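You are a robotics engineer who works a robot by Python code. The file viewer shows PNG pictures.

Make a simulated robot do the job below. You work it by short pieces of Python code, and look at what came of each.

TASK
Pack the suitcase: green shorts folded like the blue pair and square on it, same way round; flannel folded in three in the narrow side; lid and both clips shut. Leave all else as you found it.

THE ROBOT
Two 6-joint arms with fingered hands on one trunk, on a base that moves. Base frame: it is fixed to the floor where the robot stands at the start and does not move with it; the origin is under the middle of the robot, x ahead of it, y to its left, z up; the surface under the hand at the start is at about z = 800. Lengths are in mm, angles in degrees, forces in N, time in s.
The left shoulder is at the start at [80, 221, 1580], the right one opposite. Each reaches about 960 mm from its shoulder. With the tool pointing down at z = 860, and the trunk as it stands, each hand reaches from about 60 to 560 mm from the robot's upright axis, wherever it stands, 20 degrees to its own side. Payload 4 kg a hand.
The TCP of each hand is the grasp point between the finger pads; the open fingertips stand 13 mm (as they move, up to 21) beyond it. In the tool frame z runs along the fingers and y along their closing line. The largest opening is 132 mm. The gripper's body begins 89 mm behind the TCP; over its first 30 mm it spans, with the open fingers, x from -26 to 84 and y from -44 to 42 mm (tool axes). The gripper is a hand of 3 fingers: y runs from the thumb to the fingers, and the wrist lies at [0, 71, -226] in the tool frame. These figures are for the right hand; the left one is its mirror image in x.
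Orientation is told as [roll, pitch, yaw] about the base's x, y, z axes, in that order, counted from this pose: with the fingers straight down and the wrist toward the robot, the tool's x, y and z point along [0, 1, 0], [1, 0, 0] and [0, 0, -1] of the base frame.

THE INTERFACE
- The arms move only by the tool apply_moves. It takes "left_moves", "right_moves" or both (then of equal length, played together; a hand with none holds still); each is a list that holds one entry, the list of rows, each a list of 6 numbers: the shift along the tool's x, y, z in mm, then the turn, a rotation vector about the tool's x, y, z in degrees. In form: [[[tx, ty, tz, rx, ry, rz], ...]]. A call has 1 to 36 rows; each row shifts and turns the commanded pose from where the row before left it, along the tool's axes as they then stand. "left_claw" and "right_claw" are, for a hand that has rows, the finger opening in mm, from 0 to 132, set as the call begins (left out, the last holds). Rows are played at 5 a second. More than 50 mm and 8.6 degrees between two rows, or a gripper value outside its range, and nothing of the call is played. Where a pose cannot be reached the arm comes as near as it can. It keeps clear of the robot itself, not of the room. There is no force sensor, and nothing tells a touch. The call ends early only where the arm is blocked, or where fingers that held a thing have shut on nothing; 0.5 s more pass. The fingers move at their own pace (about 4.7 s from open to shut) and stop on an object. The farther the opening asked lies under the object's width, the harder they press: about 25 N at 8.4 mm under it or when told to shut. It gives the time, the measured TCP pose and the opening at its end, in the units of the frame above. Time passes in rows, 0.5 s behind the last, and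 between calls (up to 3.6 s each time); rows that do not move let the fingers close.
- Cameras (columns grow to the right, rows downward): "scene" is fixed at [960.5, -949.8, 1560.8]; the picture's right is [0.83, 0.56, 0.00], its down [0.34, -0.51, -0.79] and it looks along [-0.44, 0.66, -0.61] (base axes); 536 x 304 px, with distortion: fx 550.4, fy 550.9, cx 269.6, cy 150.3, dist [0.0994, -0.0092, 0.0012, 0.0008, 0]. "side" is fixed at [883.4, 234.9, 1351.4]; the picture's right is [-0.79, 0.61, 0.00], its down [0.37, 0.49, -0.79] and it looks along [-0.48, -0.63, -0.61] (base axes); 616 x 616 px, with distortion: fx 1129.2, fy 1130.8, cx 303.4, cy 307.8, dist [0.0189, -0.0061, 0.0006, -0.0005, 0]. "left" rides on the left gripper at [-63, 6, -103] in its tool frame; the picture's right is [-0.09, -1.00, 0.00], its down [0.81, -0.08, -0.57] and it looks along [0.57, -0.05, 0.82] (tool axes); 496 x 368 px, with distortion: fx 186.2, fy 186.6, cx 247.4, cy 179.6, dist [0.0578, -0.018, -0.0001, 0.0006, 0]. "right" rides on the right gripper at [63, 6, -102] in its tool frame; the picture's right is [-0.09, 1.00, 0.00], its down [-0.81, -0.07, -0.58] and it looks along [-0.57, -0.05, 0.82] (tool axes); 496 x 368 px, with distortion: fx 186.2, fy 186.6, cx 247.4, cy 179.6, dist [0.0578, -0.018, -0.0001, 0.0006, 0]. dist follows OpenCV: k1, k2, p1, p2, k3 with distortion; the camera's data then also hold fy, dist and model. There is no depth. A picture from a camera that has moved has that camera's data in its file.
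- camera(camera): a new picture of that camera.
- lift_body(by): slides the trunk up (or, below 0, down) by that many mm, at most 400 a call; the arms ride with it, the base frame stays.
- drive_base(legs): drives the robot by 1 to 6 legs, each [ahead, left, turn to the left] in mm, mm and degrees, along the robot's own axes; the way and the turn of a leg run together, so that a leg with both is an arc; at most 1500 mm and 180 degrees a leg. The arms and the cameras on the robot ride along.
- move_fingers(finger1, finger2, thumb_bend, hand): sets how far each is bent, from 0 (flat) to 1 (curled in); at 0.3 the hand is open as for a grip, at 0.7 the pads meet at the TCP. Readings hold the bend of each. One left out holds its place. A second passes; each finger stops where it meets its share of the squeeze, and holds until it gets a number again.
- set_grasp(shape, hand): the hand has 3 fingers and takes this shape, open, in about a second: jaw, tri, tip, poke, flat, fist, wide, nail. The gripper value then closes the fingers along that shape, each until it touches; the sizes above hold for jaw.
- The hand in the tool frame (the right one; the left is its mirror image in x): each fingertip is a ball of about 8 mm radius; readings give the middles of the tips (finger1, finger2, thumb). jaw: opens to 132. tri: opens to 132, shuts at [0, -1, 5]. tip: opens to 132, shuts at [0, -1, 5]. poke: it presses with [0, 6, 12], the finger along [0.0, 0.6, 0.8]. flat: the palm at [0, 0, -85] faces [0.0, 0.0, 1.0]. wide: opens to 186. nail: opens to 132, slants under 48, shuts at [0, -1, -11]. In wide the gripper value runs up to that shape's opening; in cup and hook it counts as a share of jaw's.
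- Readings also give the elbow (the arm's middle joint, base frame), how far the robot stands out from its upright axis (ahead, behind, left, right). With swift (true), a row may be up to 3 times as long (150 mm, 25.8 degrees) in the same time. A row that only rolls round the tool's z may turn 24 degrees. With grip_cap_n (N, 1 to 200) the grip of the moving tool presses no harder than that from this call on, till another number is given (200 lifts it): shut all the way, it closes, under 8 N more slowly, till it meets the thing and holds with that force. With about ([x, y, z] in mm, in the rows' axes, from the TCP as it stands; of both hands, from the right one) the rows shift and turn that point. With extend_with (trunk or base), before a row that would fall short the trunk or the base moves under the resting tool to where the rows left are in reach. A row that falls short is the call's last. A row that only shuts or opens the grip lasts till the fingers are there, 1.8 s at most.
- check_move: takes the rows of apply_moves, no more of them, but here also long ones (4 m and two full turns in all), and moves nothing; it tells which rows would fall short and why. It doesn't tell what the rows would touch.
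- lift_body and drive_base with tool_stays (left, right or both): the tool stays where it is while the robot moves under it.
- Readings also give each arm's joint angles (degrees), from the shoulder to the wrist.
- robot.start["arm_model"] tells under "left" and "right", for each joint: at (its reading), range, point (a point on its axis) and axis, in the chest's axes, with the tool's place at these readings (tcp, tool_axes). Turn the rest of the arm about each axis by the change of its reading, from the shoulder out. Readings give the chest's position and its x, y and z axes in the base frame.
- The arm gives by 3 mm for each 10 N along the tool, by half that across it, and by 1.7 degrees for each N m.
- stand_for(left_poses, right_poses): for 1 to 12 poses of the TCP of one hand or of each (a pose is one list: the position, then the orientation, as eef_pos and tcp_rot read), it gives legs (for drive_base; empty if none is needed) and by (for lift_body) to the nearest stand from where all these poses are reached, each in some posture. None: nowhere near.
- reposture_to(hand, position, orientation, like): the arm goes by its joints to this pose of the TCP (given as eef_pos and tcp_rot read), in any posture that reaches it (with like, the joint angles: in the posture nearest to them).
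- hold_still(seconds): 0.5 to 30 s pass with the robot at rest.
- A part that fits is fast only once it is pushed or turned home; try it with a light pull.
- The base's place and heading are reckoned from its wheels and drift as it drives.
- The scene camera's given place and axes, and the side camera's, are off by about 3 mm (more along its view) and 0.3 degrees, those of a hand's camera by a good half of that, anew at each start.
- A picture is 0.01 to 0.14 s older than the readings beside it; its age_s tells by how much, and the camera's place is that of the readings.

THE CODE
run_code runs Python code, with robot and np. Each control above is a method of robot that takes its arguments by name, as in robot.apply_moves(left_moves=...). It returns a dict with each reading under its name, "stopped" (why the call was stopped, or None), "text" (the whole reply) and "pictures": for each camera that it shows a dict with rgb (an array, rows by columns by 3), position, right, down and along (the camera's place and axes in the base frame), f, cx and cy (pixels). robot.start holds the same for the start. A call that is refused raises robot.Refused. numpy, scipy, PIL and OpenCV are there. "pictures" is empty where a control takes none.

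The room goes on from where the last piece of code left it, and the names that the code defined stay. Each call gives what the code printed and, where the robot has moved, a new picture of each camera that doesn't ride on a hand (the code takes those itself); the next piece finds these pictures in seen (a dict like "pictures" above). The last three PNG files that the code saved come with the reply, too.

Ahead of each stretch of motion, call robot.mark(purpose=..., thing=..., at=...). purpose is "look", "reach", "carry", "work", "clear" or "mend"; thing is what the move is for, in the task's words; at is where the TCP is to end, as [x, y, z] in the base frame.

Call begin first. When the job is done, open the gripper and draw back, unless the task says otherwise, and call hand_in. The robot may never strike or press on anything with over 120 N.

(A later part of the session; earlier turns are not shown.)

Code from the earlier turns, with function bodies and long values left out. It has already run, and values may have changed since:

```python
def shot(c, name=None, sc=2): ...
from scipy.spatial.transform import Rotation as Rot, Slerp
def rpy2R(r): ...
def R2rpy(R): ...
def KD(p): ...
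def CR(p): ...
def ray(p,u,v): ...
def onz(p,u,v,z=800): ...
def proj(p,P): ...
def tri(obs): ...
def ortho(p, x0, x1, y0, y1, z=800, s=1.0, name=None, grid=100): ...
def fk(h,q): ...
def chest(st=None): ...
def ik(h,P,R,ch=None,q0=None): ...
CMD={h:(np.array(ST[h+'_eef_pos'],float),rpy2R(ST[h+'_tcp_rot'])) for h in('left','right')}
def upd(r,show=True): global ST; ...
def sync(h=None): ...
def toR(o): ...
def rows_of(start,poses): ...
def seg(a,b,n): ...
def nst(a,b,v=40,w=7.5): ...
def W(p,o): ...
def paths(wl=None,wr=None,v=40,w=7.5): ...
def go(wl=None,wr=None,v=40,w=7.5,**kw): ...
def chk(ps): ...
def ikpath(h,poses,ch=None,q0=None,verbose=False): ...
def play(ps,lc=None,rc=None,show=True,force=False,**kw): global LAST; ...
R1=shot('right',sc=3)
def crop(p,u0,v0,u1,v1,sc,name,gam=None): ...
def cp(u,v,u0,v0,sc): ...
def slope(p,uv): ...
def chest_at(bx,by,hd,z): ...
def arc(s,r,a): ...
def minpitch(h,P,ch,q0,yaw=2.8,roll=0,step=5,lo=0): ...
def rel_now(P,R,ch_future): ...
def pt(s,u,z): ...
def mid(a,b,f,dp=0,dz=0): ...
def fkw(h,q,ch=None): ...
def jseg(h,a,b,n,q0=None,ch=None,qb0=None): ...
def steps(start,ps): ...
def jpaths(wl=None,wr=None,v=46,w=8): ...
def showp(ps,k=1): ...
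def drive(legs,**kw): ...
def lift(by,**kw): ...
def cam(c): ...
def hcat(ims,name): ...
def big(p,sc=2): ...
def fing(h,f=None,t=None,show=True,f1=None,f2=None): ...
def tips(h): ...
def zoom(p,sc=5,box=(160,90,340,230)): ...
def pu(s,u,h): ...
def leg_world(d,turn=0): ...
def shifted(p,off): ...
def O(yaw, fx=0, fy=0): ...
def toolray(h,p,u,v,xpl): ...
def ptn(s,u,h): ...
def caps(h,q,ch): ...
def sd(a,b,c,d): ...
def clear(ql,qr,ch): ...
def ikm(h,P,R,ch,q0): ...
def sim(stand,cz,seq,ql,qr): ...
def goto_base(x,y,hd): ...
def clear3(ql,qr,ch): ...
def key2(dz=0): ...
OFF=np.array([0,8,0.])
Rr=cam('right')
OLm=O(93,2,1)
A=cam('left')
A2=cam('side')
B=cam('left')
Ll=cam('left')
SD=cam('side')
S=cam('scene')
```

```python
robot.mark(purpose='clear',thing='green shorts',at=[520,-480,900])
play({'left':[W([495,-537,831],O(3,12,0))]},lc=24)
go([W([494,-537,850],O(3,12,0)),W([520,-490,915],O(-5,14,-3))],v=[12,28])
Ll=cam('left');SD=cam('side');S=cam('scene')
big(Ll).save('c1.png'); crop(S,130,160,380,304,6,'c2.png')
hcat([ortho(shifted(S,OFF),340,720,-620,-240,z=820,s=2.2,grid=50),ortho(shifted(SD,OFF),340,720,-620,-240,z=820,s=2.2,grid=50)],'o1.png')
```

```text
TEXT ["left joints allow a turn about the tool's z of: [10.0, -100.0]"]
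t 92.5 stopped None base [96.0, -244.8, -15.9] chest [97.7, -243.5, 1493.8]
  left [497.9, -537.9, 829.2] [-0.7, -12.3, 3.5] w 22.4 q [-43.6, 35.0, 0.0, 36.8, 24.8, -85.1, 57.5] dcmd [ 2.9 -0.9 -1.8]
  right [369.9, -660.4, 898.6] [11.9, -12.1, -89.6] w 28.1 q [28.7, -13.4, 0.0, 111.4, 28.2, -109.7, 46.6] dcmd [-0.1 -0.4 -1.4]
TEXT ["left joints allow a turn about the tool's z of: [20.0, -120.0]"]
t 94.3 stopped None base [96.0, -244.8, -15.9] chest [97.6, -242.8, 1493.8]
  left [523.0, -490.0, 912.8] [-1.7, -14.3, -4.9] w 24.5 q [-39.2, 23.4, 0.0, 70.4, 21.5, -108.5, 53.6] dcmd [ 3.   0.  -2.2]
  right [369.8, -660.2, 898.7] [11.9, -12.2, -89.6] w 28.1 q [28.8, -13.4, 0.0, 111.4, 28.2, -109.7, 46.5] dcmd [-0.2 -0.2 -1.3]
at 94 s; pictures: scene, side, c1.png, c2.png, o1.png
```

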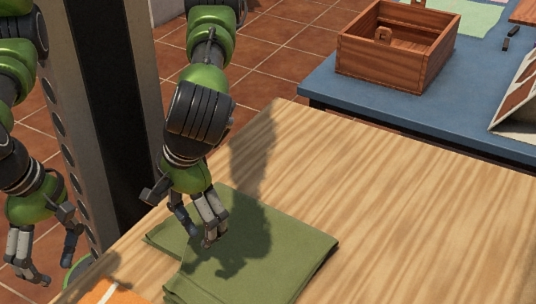

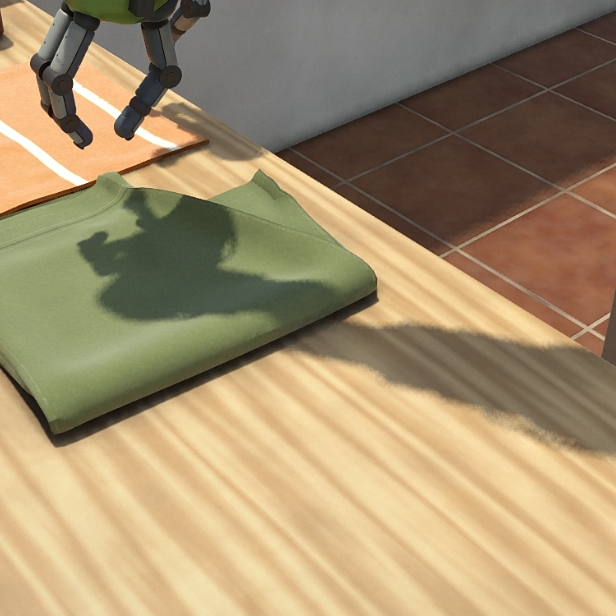

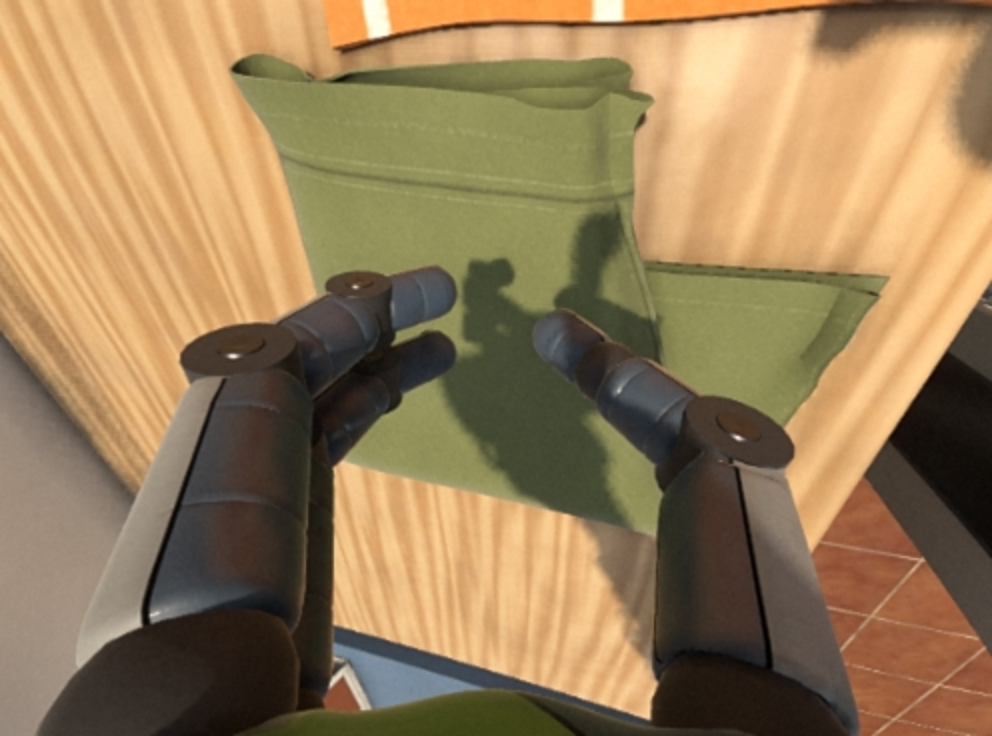

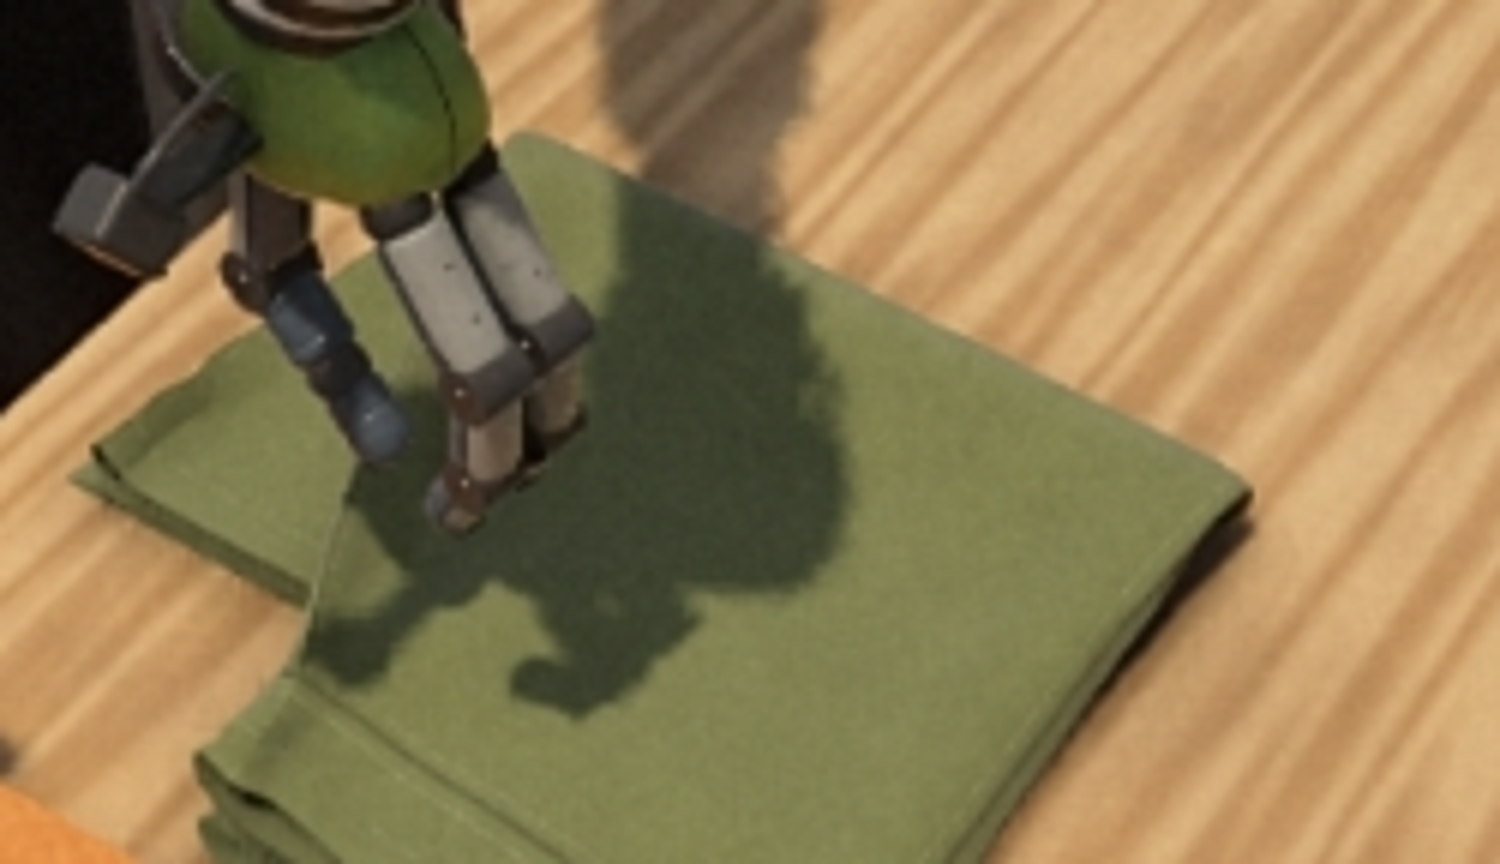

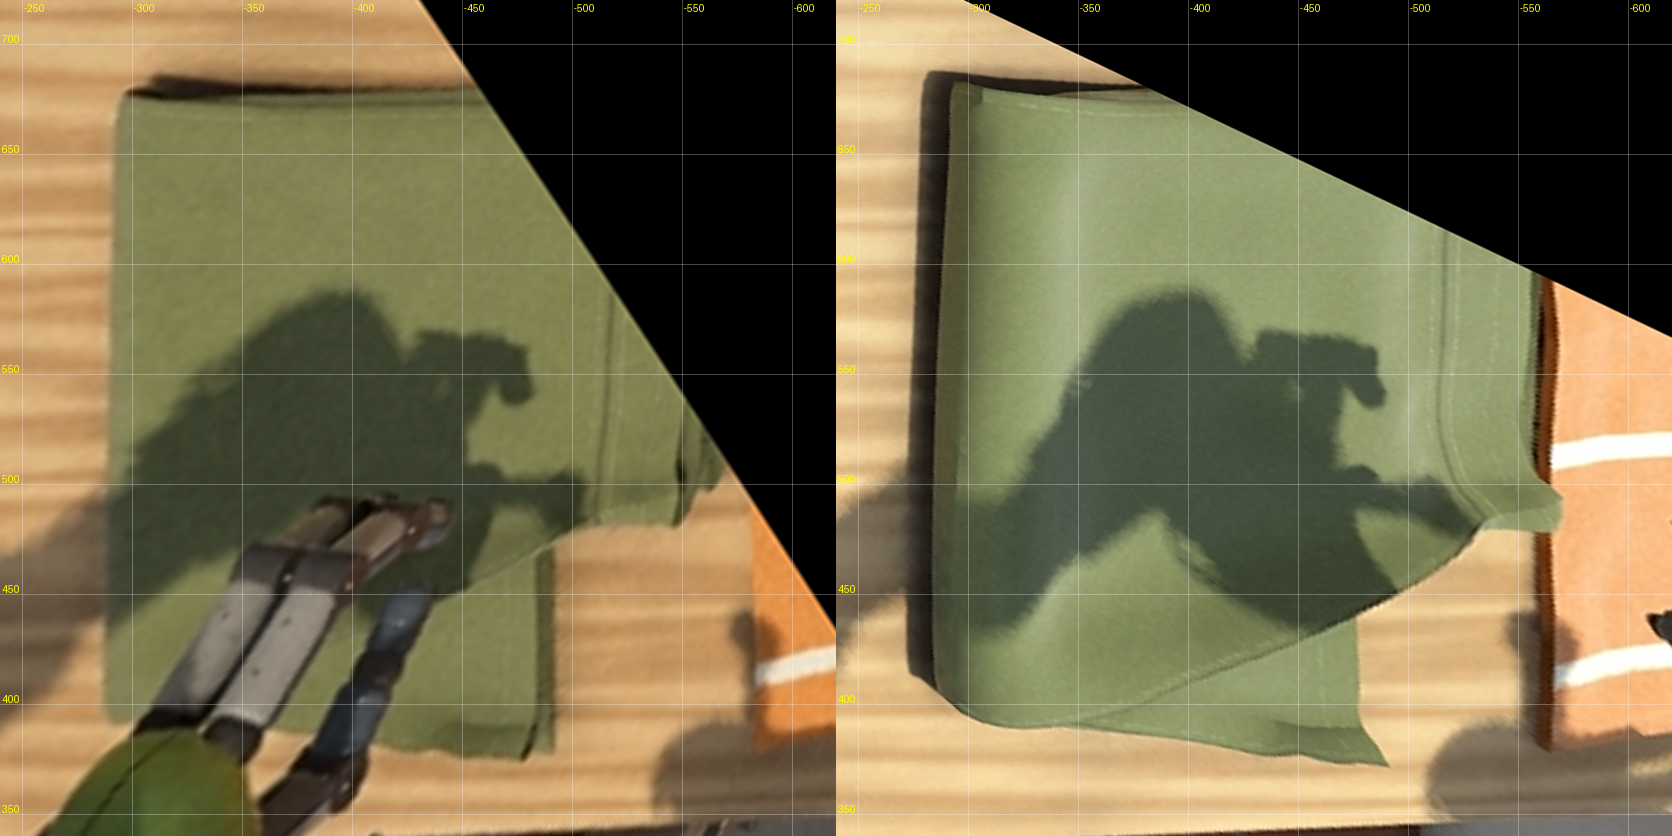

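```python
c8=lambda u,v:cp(u,v,150,110,8)
for nm,uv,z in[('fold left(vis)',(178,492),818),('fold right',(443,980),816),('waist right',(912,563),822),('waist left(vis)',(850,188),822),('hem1',(817,775),814),('hem2',(800,812),812),('floor far-left',(913,163),808),('floor near-left',(62,542),808),('div far foot',(1008,742),808),('div near foot',(410,1090),808)]:
    print(nm,onz(R1,*c8(*uv),z).round())
for nm,uv in[('rim far-left',(1050,100)),('rim near-left',(10,575)),('rim far-right',(1147,1075))]: print(nm,[onz(R1,*c8(*uv),z).round() for z in(885,895)])
print('foot far-left',onz(R1,*c8(908,42),801).round())
def pair(c,ang,half,z,phi,lean=0):
    # c: midpoint, ang: tool yaw; left hand lies to the left of tool y; phi: pitch toward tool y
    d=Rot.from_euler('z',ang,degrees=True).apply([0,1,0]); c=np.array([c[0],c[1],z],float)
    return W(c+d*half,[-lean,-phi,ang]),W(c-d*half,[lean,-phi,ang])
K=[pair((540,-310),-90,105,875,13,3),pair((540,-310),-90,105,820,13,3),pair((540,-328),-90,105,820,24,3),pair((540,-345),-88,105,880,24,3),pair((530,-385),-80,105,960,30,3),pair((520,-400),-65,105,1020,42,3)]
ps=jpaths([K[0][0]],[K[0][1]]); 
a=ikpath('left',ps['left'])[0];b=ikpath('right',ps['right'])[0]; print([clear(x,y,chest())[0] for x,y in zip(a,b)], min(p[2] for p,R in ps['left']),min(p[2] for p,R in ps['right']))
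a=a[-1];b=b[-1]
for x,y in K:
    a,el=ikm('left',*x,chest(),a); b,er=ikm('right',*y,chest(),b); print(round(el),round(er),a.round(),b.round(),clear3(a,b,chest()))
r=robot.check_move(left_moves=[rows_of(CMD['left'],ps['left']+[k[0] for k in K[1:]])],right_moves=[rows_of(CMD['right'],ps['right']+[k[1] for k in K[1:]])]); print(r['text'])
```

```text
fold left(vis) [ 468. -962.  818.]
fold right [  476. -1233.   816.]
waist right [  734. -1129.   822.]
waist left(vis) [ 730. -946.  822.]
hem1 [  670. -1232.   814.]
hem2 [  658. -1251.   812.]
floor far-left [ 767. -953.  808.]
floor near-left [ 429. -968.  808.]
div far foot [  783. -1284.   808.]
div near foot [  442. -1296.   808.]
rim far-left [array([ 778., -913.,  885.]), array([ 771., -908.,  895.])]
rim near-left [array([ 422., -931.,  885.]), array([ 424., -926.,  895.])]
rim far-right [array([  805., -1510.,   885.]), array([  797., -1490.,   895.])]
foot far-left [ 775. -910.  801.]
[46, 34, 23, 13, 4, -4, -8, -9, -2, 11, 30] 875.0 875.0
0 0 [ -17.   21.    0.   68.  -22. -105.  -61.] [-41.  -6.   0. 101.  24. -82. 113.] [(30, 'fore', 'wr'), (31, 'cam', 'cam')]
0 0 [-17.  23.   0.  55. -21. -95. -57.] [-41.  -5.   0.  91.  24. -73. 109.] [(31, 'cam', 'cam'), (44, 'fore', 'wr')]
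0 0 [-15.  20.   0.  59. -13. -90. -60.] [-45.  -3.   0.  89.  13. -76. 115.] [(31, 'cam', 'cam'), (35, 'fore', 'wr')]
0 0 [ -16.   19.    0.   71.  -12. -101.  -59.] [-42.  -5.   0. 101.  14. -87. 113.] [(31, 'cam', 'cam'), (34, 'fore', 'wr')]
0 0 [ -17.   16.    0.   87.   -6. -112.  -50.] [ -38.   -8.    0.  117.   10. -104.  103.] [(31, 'cam', 'cam'), (56, 'fore', 'wr')]
0 0 [ -15.    7.    0.  107.    3. -114.  -35.] [ -39.  -12.    0.  128.   -2. -114.   86.] [(31, 'cam', 'cam'), (81, 'fore', 'cam')]
every row is in reach
left fingertips at the last pose, as now bent (base frame): [[614.0, -378.0, 1029.0], [636.0, -368.0, 1028.0], [612.0, -345.0, 1002.0]]
right fingertips at the last pose, as now bent (base frame): [[443.0, -456.0, 1030.0], [422.0, -468.0, 1029.0], [418.0, -432.0, 1000.0]]
at 94 s; pictures: scene, side
```

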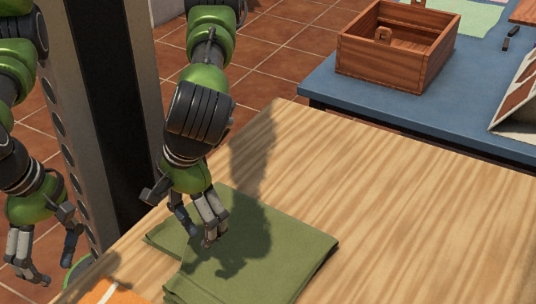

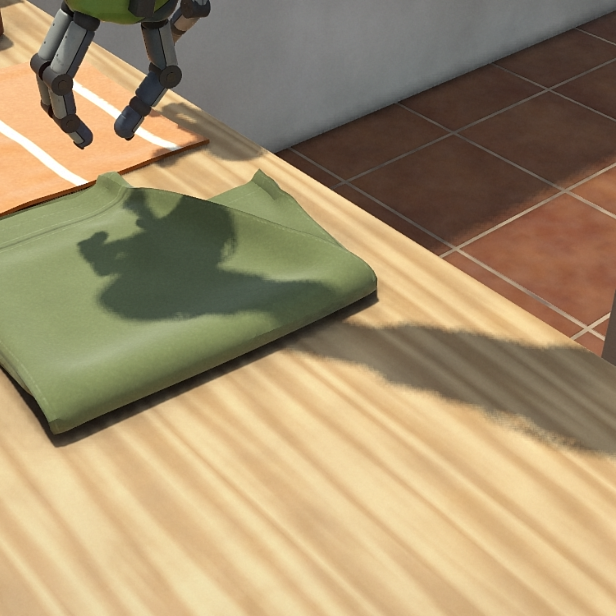

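```python
robot.mark(purpose='reach',thing='green shorts (cross fold)',at=[645,-312,820])
pl=jpaths([K[0][0]],None)['left']; n=len(pl)+3
pr,_=jseg('right',CMD['right'],K[0][1],200)
ff=lambda f:(0.45*f+0.55*f*f)
pr2=[pr[max(0,int(round(ff(k/n)*200))-1)] for k in range(1,n+1)]
ps={'left':pl+[pl[-1]]*3,'right':pr2}
a=ikpath('left',ps['left'])[0];b=ikpath('right',ps['right'])[0]; print([clear(x,y,chest())[0] for x,y in zip(a,b)],steps(CMD['right'],pr2))
play(ps,lc=42,rc=42)
tips('left');tips('right')
Ll,Rr=cam('left'),cam('right');SD=cam('side')
hcat([big(Ll),big(Rr)],'c1.png')
hcat([ortho(Ll,370,710,-400,-240,z=817,s=3,grid=20),ortho(Rr,370,710,-400,-240,z=817,s=3,grid=20)],'o1.png')
```

```text
[65, 71, 76, 81, 86, 90, 93, 97, 98, 97, 92, 59, 33, 30] (np.float64(50.16403709812214), np.float64(1.1800725306999242))
Traceback (most recent call last):
  File "code51", line 9, in <module>
    play(ps,lc=42,rc=42)
    ~~~~^^^^^^^^^^^^^^^^
  File "code5", line 17, in play
    r=LAST=robot.apply_moves(**a)
           ~~~~~~~~~~~~~~~~~^^^^^
Refused: row 14 steps farther than a row can; nothing moved
at 94 s; pictures: scene, side
```

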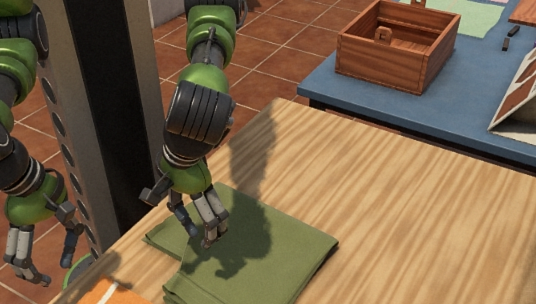

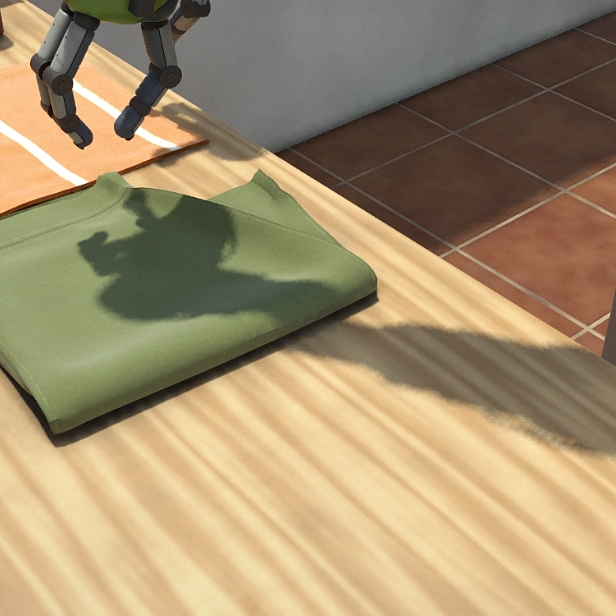

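```python
ff=lambda f:(0.4*f+0.6*(3*f*f-2*f**3))
pr2=[pr[max(0,int(round(ff(k/n)*200))-1)] for k in range(1,n+1)]
ps={'left':pl+[pl[-1]]*3,'right':pr2}
a=ikpath('left',ps['left'])[0];b=ikpath('right',ps['right'])[0]; cl=[clear(x,y,chest())[0] for x,y in zip(a,b)]; print(cl,steps(CMD['right'],pr2))
assert min(cl)>15
play(ps,lc=42,rc=42)
tips('left');tips('right')
Ll,Rr=cam('left'),cam('right');SD=cam('side')
hcat([big(Ll),big(Rr)],'c1.png')
hcat([ortho(Ll,370,710,-400,-240,z=817,s=3,grid=20),ortho(Rr,370,710,-400,-240,z=817,s=3,grid=20)],'o1.png')
```

```text
[65, 66, 64, 59, 54, 48, 42, 38, 35, 37, 43, 30, 28, 30] (np.float64(36.152265344460425), np.float64(1.0893450738166577))
TEXT ["left joints allow a turn about the tool's z of: [110.0, -30.0]", "right joints allow a turn about the tool's z of: [50.0, -40.0]"]
t 98.3 stopped None base [96.0, -244.8, -15.9] chest [98.3, -241.7, 1493.9]
  left [647.5, -309.9, 873.3] [-3.0, -12.8, -89.5] w 41.6 q [-17.4, 20.4, 0.0, 68.3, -21.8, -105.3, -60.4] dcmd [ 2.5  0.1 -1.7]
  right [434.8, -310.1, 874.1] [3.2, -12.9, -90.0] w 41.8 q [-41.3, -6.2, 0.0, 101.4, 23.4, -81.1, 113.3] dcmd [-0.2 -0.1 -0.9]
left t 98.3 bend [0.58, 0.57, 0.57] w 41.6 tool [[-12.3, 29.1, 5.2], [11.9, 29.4, 6.1], [-0.3, -30.9, 4.4]] world [[635.2, -339.4, 875.3], [659.3, -340.0, 873.3], [646.7, -280.7, 862.2]] dcmd [ 2.5  0.1 -1.7]
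right t 98.3 bend [0.57, 0.58, 0.57] w 41.8 tool [[12.7, 29.3, 5.3], [-11.9, 28.8, 4.9], [0.3, -30.5, 4.5]] world [[447.8, -339.7, 876.2], [423.2, -339.4, 875.1], [435.4, -281.4, 862.9]] dcmd [-0.2 -0.1 -0.9]
at 98 s; pictures: scene, side, c1.png, o1.png
```

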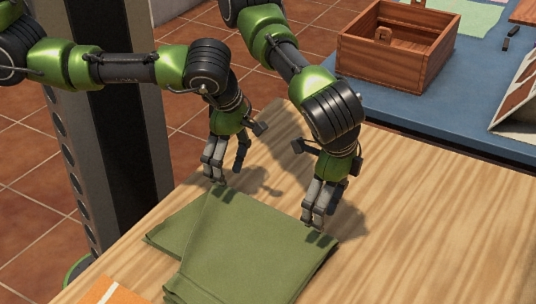

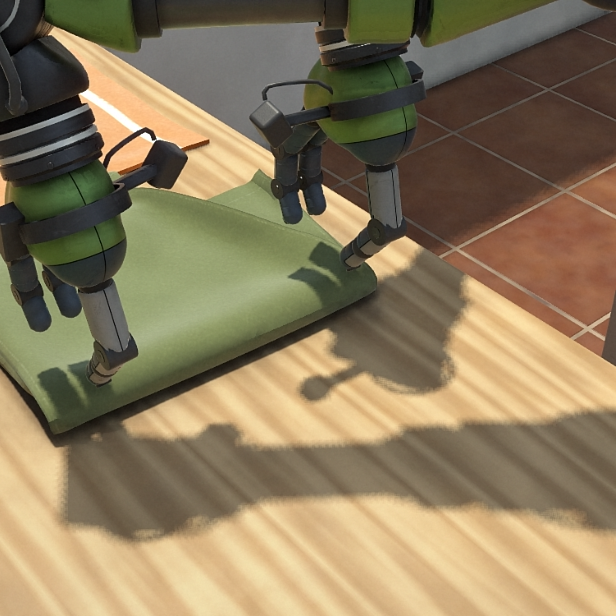

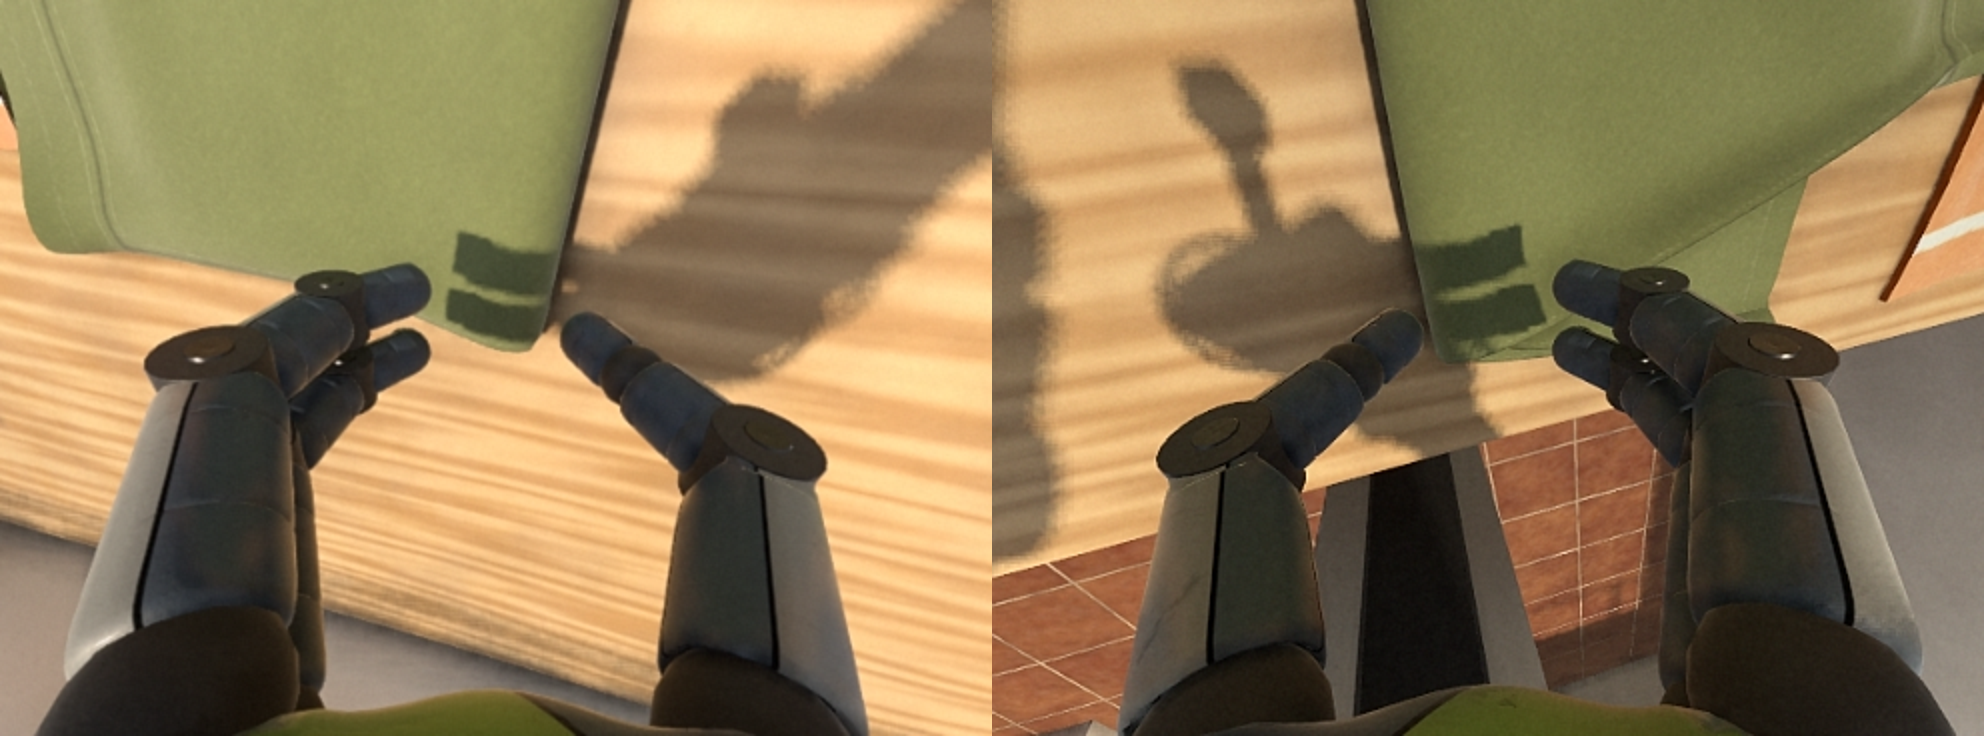

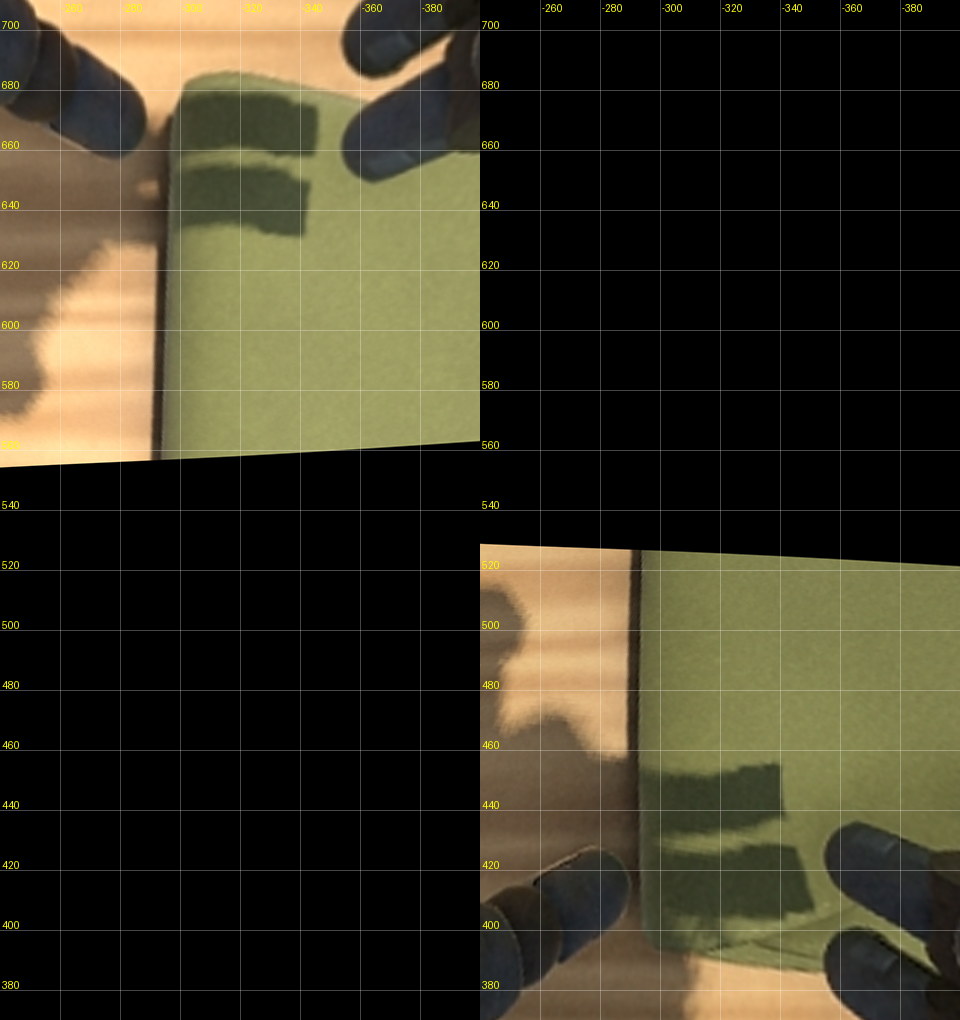

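```python
def LR(yl,yr,zl,zr,phi): return W([643,yl,zl],[-3,-phi,-90]),W([436,yr,zr],[3,-phi,-90])
a,b=LR(-314,-311,840,839,13); c,d=LR(-314,-311,823,822.2,13)
go([a,c],[b,d],v=[18,8]); tips('left');tips('right')
A=(cam('left'),cam('right'),cam('side'))
e,f=LR(-332,-329,823,822.2,24)
ps={'left':seg(c,e,7)+[e],'right':seg(d,f,7)+[f]}
play(ps,lc=0,rc=0); tips('left');tips('right')
Ll,Rr=cam('left'),cam('right');SD=cam('side')
hcat([zoom(A[0]),zoom(A[1])],'c1.png');hcat([zoom(Ll),zoom(Rr)],'c2.png')
zoom(SD,3,(0,150,450,480)).save('c3.png')
```

```text
TEXT ["left joints allow a turn about the tool's z of: [110.0, -240.0]", "right joints allow a turn about the tool's z of: [50.0, -50.0]"]
t 99.9 stopped None base [96.0, -244.8, -15.9] chest [98.4, -241.8, 1493.9]
  left [645.3, -313.8, 822.0] [-3.0, -12.8, -89.5] w 41.6 q [-17.9, 22.7, 0.0, 56.0, -21.0, -96.2, -56.2] dcmd [ 2.3  0.2 -1. ]
  right [435.6, -310.7, 821.2] [3.2, -12.9, -90.0] w 41.8 q [-41.2, -5.4, 0.0, 91.7, 24.2, -73.0, 109.4] dcmd [-0.4  0.3 -1. ]
left t 99.9 bend [0.58, 0.57, 0.57] w 41.6 tool [[-12.3, 29.1, 5.2], [11.9, 29.4, 6.1], [-0.3, -30.9, 4.4]] world [[633.0, -343.3, 824.0], [657.1, -343.9, 822.0], [644.5, -284.6, 810.9]] dcmd [ 2.3  0.2 -1. ]
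right t 99.9 bend [0.57, 0.58, 0.57] w 41.8 tool [[12.7, 29.3, 5.3], [-11.9, 28.8, 4.9], [0.3, -30.5, 4.5]] world [[448.6, -340.3, 823.3], [424.0, -340.0, 822.2], [436.2, -282.0, 810.0]] dcmd [-0.4  0.3 -1. ]
TEXT ["left joints allow a turn about the tool's z of: [100.0, -240.0]", "right joints allow a turn about the tool's z of: [40.0, -40.0]"]
t 102.0 stopped None base [96.0, -244.8, -15.9] chest [97.7, -241.6, 1493.9]
  left [644.9, -331.9, 822.4] [-2.8, -23.7, -89.9] w 2.7 q [-15.3, 19.8, 0.0, 60.4, -12.7, -90.5, -59.2] dcmd [ 1.9  0.1 -0.6]
  right [435.9, -328.6, 822.5] [3.1, -24.0, -90.0] w 3.8 q [-45.2, -3.3, 0.0, 89.6, 13.0, -76.5, 115.6] dcmd [-0.1  0.4  0.3]
left t 102.0 bend [0.68, 0.68, 0.66] w 2.7 tool [[-12.2, 10.5, 7.1], [12.3, 9.5, 6.7], [0.2, -17.3, 5.2]] world [[632.4, -344.1, 820.7], [656.9, -343.5, 819.5], [644.8, -318.2, 810.7]] dcmd [ 1.9  0.1 -0.6]
right t 102.0 bend [0.69, 0.69, 0.66] w 3.8 tool [[12.7, 8.5, 6.8], [-11.6, 8.0, 6.9], [-0.2, -17.8, 5.3]] world [[448.9, -338.8, 820.4], [424.7, -339.0, 818.9], [436.0, -314.5, 810.4]] dcmd [-0.1  0.4  0.3]
at 102 s; pictures: scene, side, c1.png, c2.png, c3.png
```

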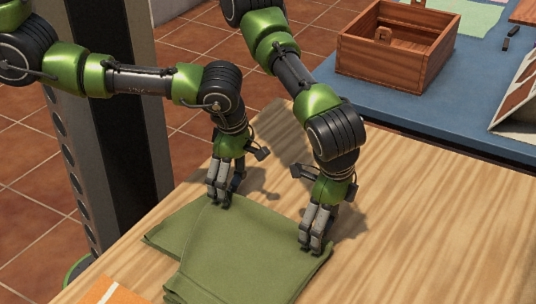

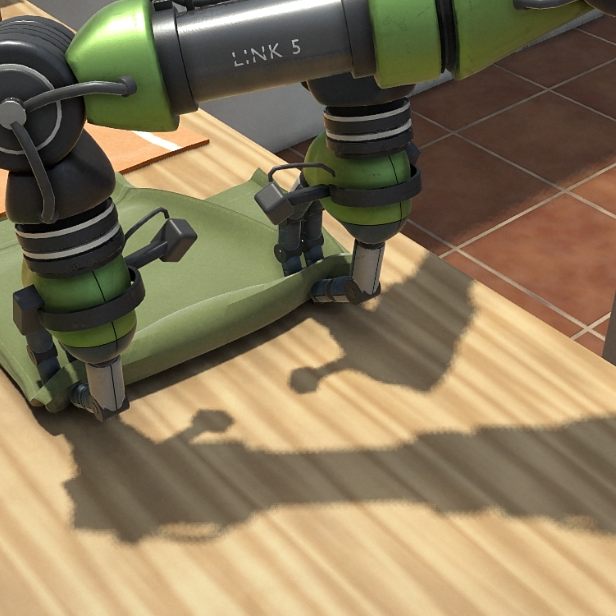

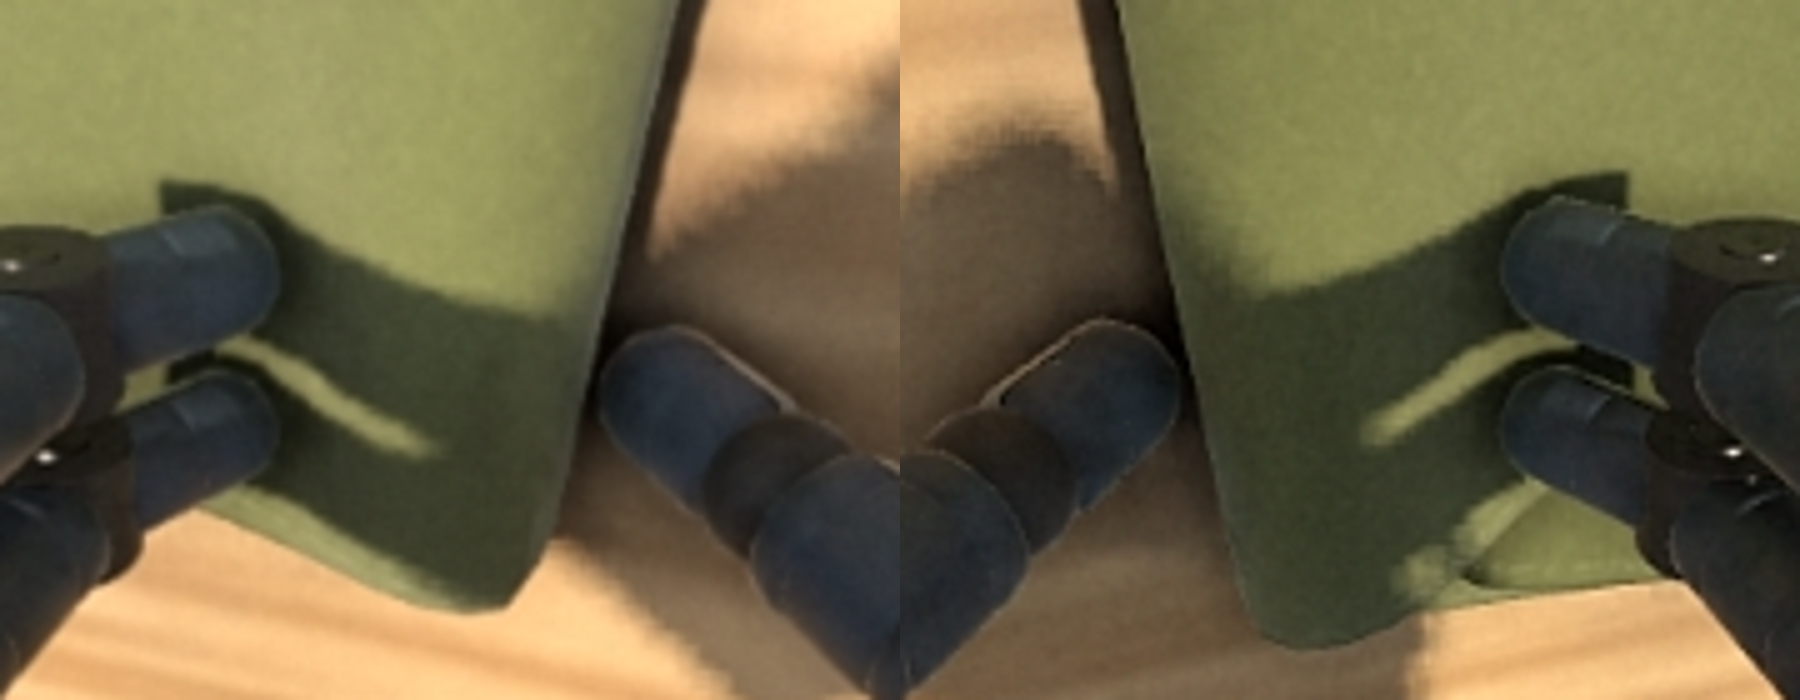

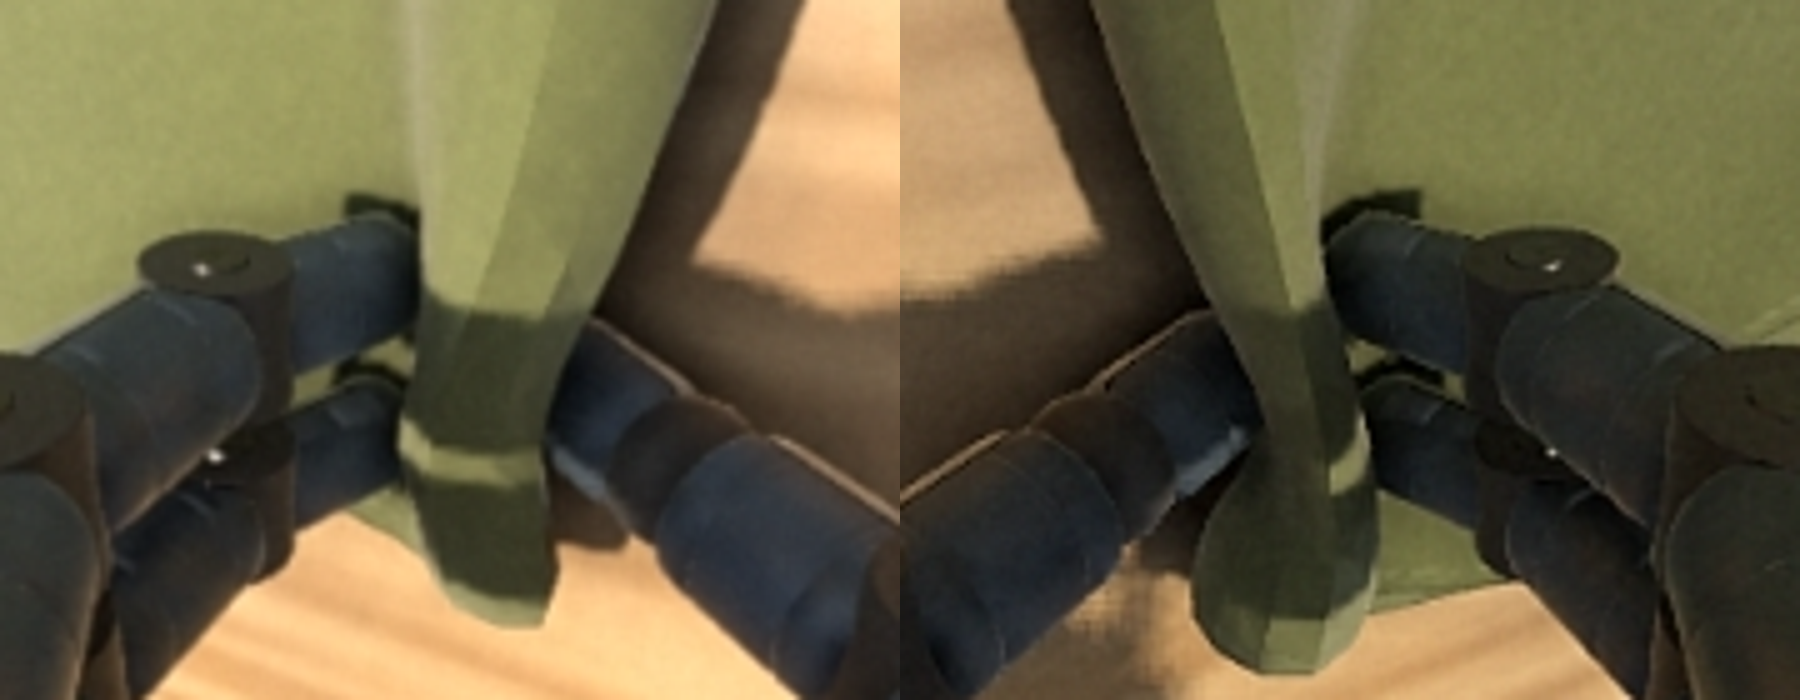

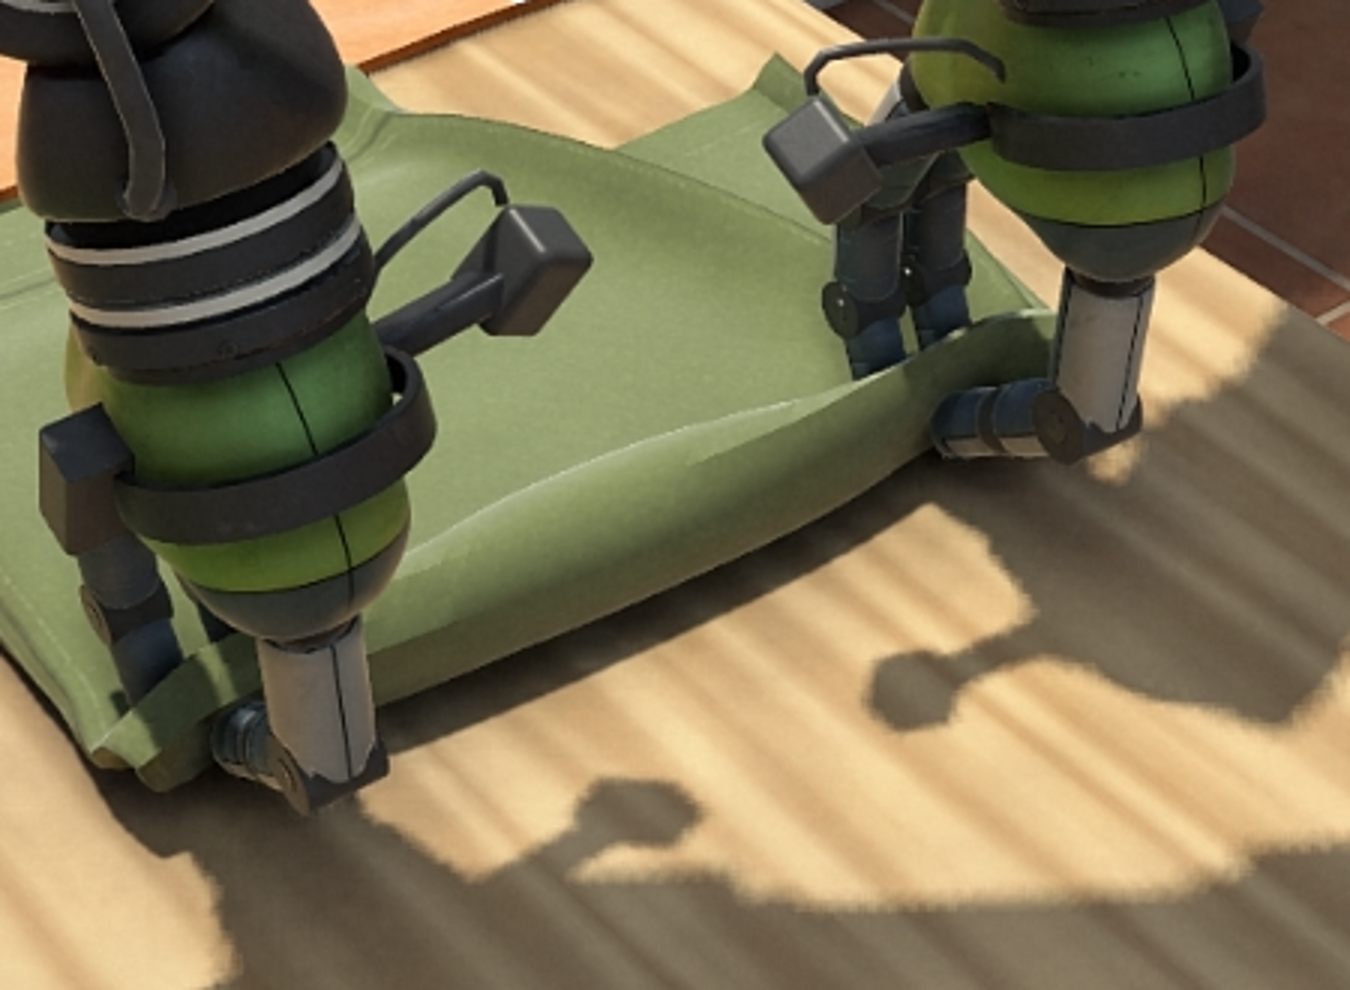

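```python
robot.mark(purpose='carry',thing='green shorts',at=[510,-970,840])
e1,f1=LR(-333,-330,832,832,24)
def pair2(c,ang,z,phi,half=103.5): return pair(c,ang,half,z,phi,3)
K=[(e1,f1),pair2((539.5,-345),-89,880,24),pair2((532,-380),-84,955,31)]
ps=paths([k[0] for k in K],[k[1] for k in K],v=[5,14,20])
play(ps); tips('left');tips('right')
Ll,Rr=cam('left'),cam('right');SD=cam('side');S=cam('scene')
hcat([big(Ll),big(Rr)],'c1.png'); zoom(SD,3,(0,50,450,400)).save('c3.png'); crop(S,130,130,380,304,6,'c2.png')
```

```text
TEXT ["left joints allow a turn about the tool's z of: [110.0, -10.0]", "right joints allow a turn about the tool's z of: [60.0, -20.0]"]
t 106.0 stopped None base [96.0, -244.8, -15.9] chest [98.5, -241.9, 1493.8]
  left [637.3, -369.6, 953.4] [-2.8, -30.6, -84.1] w 5.1 q [-17.1, 16.7, 0.0, 86.2, -6.4, -110.2, -54.7] dcmd [ 2.4 -0.4 -1.6]
  right [428.7, -391.2, 953.4] [3.1, -30.8, -84.0] w 4.8 q [-40.8, -7.4, 0.0, 114.9, 8.0, -102.0, 109.2] dcmd [-0.4 -0.4 -1.6]
left t 106.0 bend [0.7, 0.7, 0.66] w 5.1 tool [[-12.0, 8.2, 5.8], [12.6, 8.4, 7.1], [-0.2, -12.9, 2.3]] world [[626.1, -380.5, 953.1], [650.6, -379.4, 951.0], [636.0, -359.7, 944.9]] dcmd [ 2.4 -0.4 -1.6]
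right t 106.0 bend [0.71, 0.71, 0.65] w 4.8 tool [[11.5, 4.8, 5.8], [-12.4, 5.6, 5.1], [0.4, -16.3, 3.5]] world [[441.1, -396.7, 951.4], [417.5, -400.2, 951.3], [428.0, -379.0, 942.1]] dcmd [-0.4 -0.4 -1.6]
at 106 s; pictures: scene, side, c1.png, c3.png, c2.png
```

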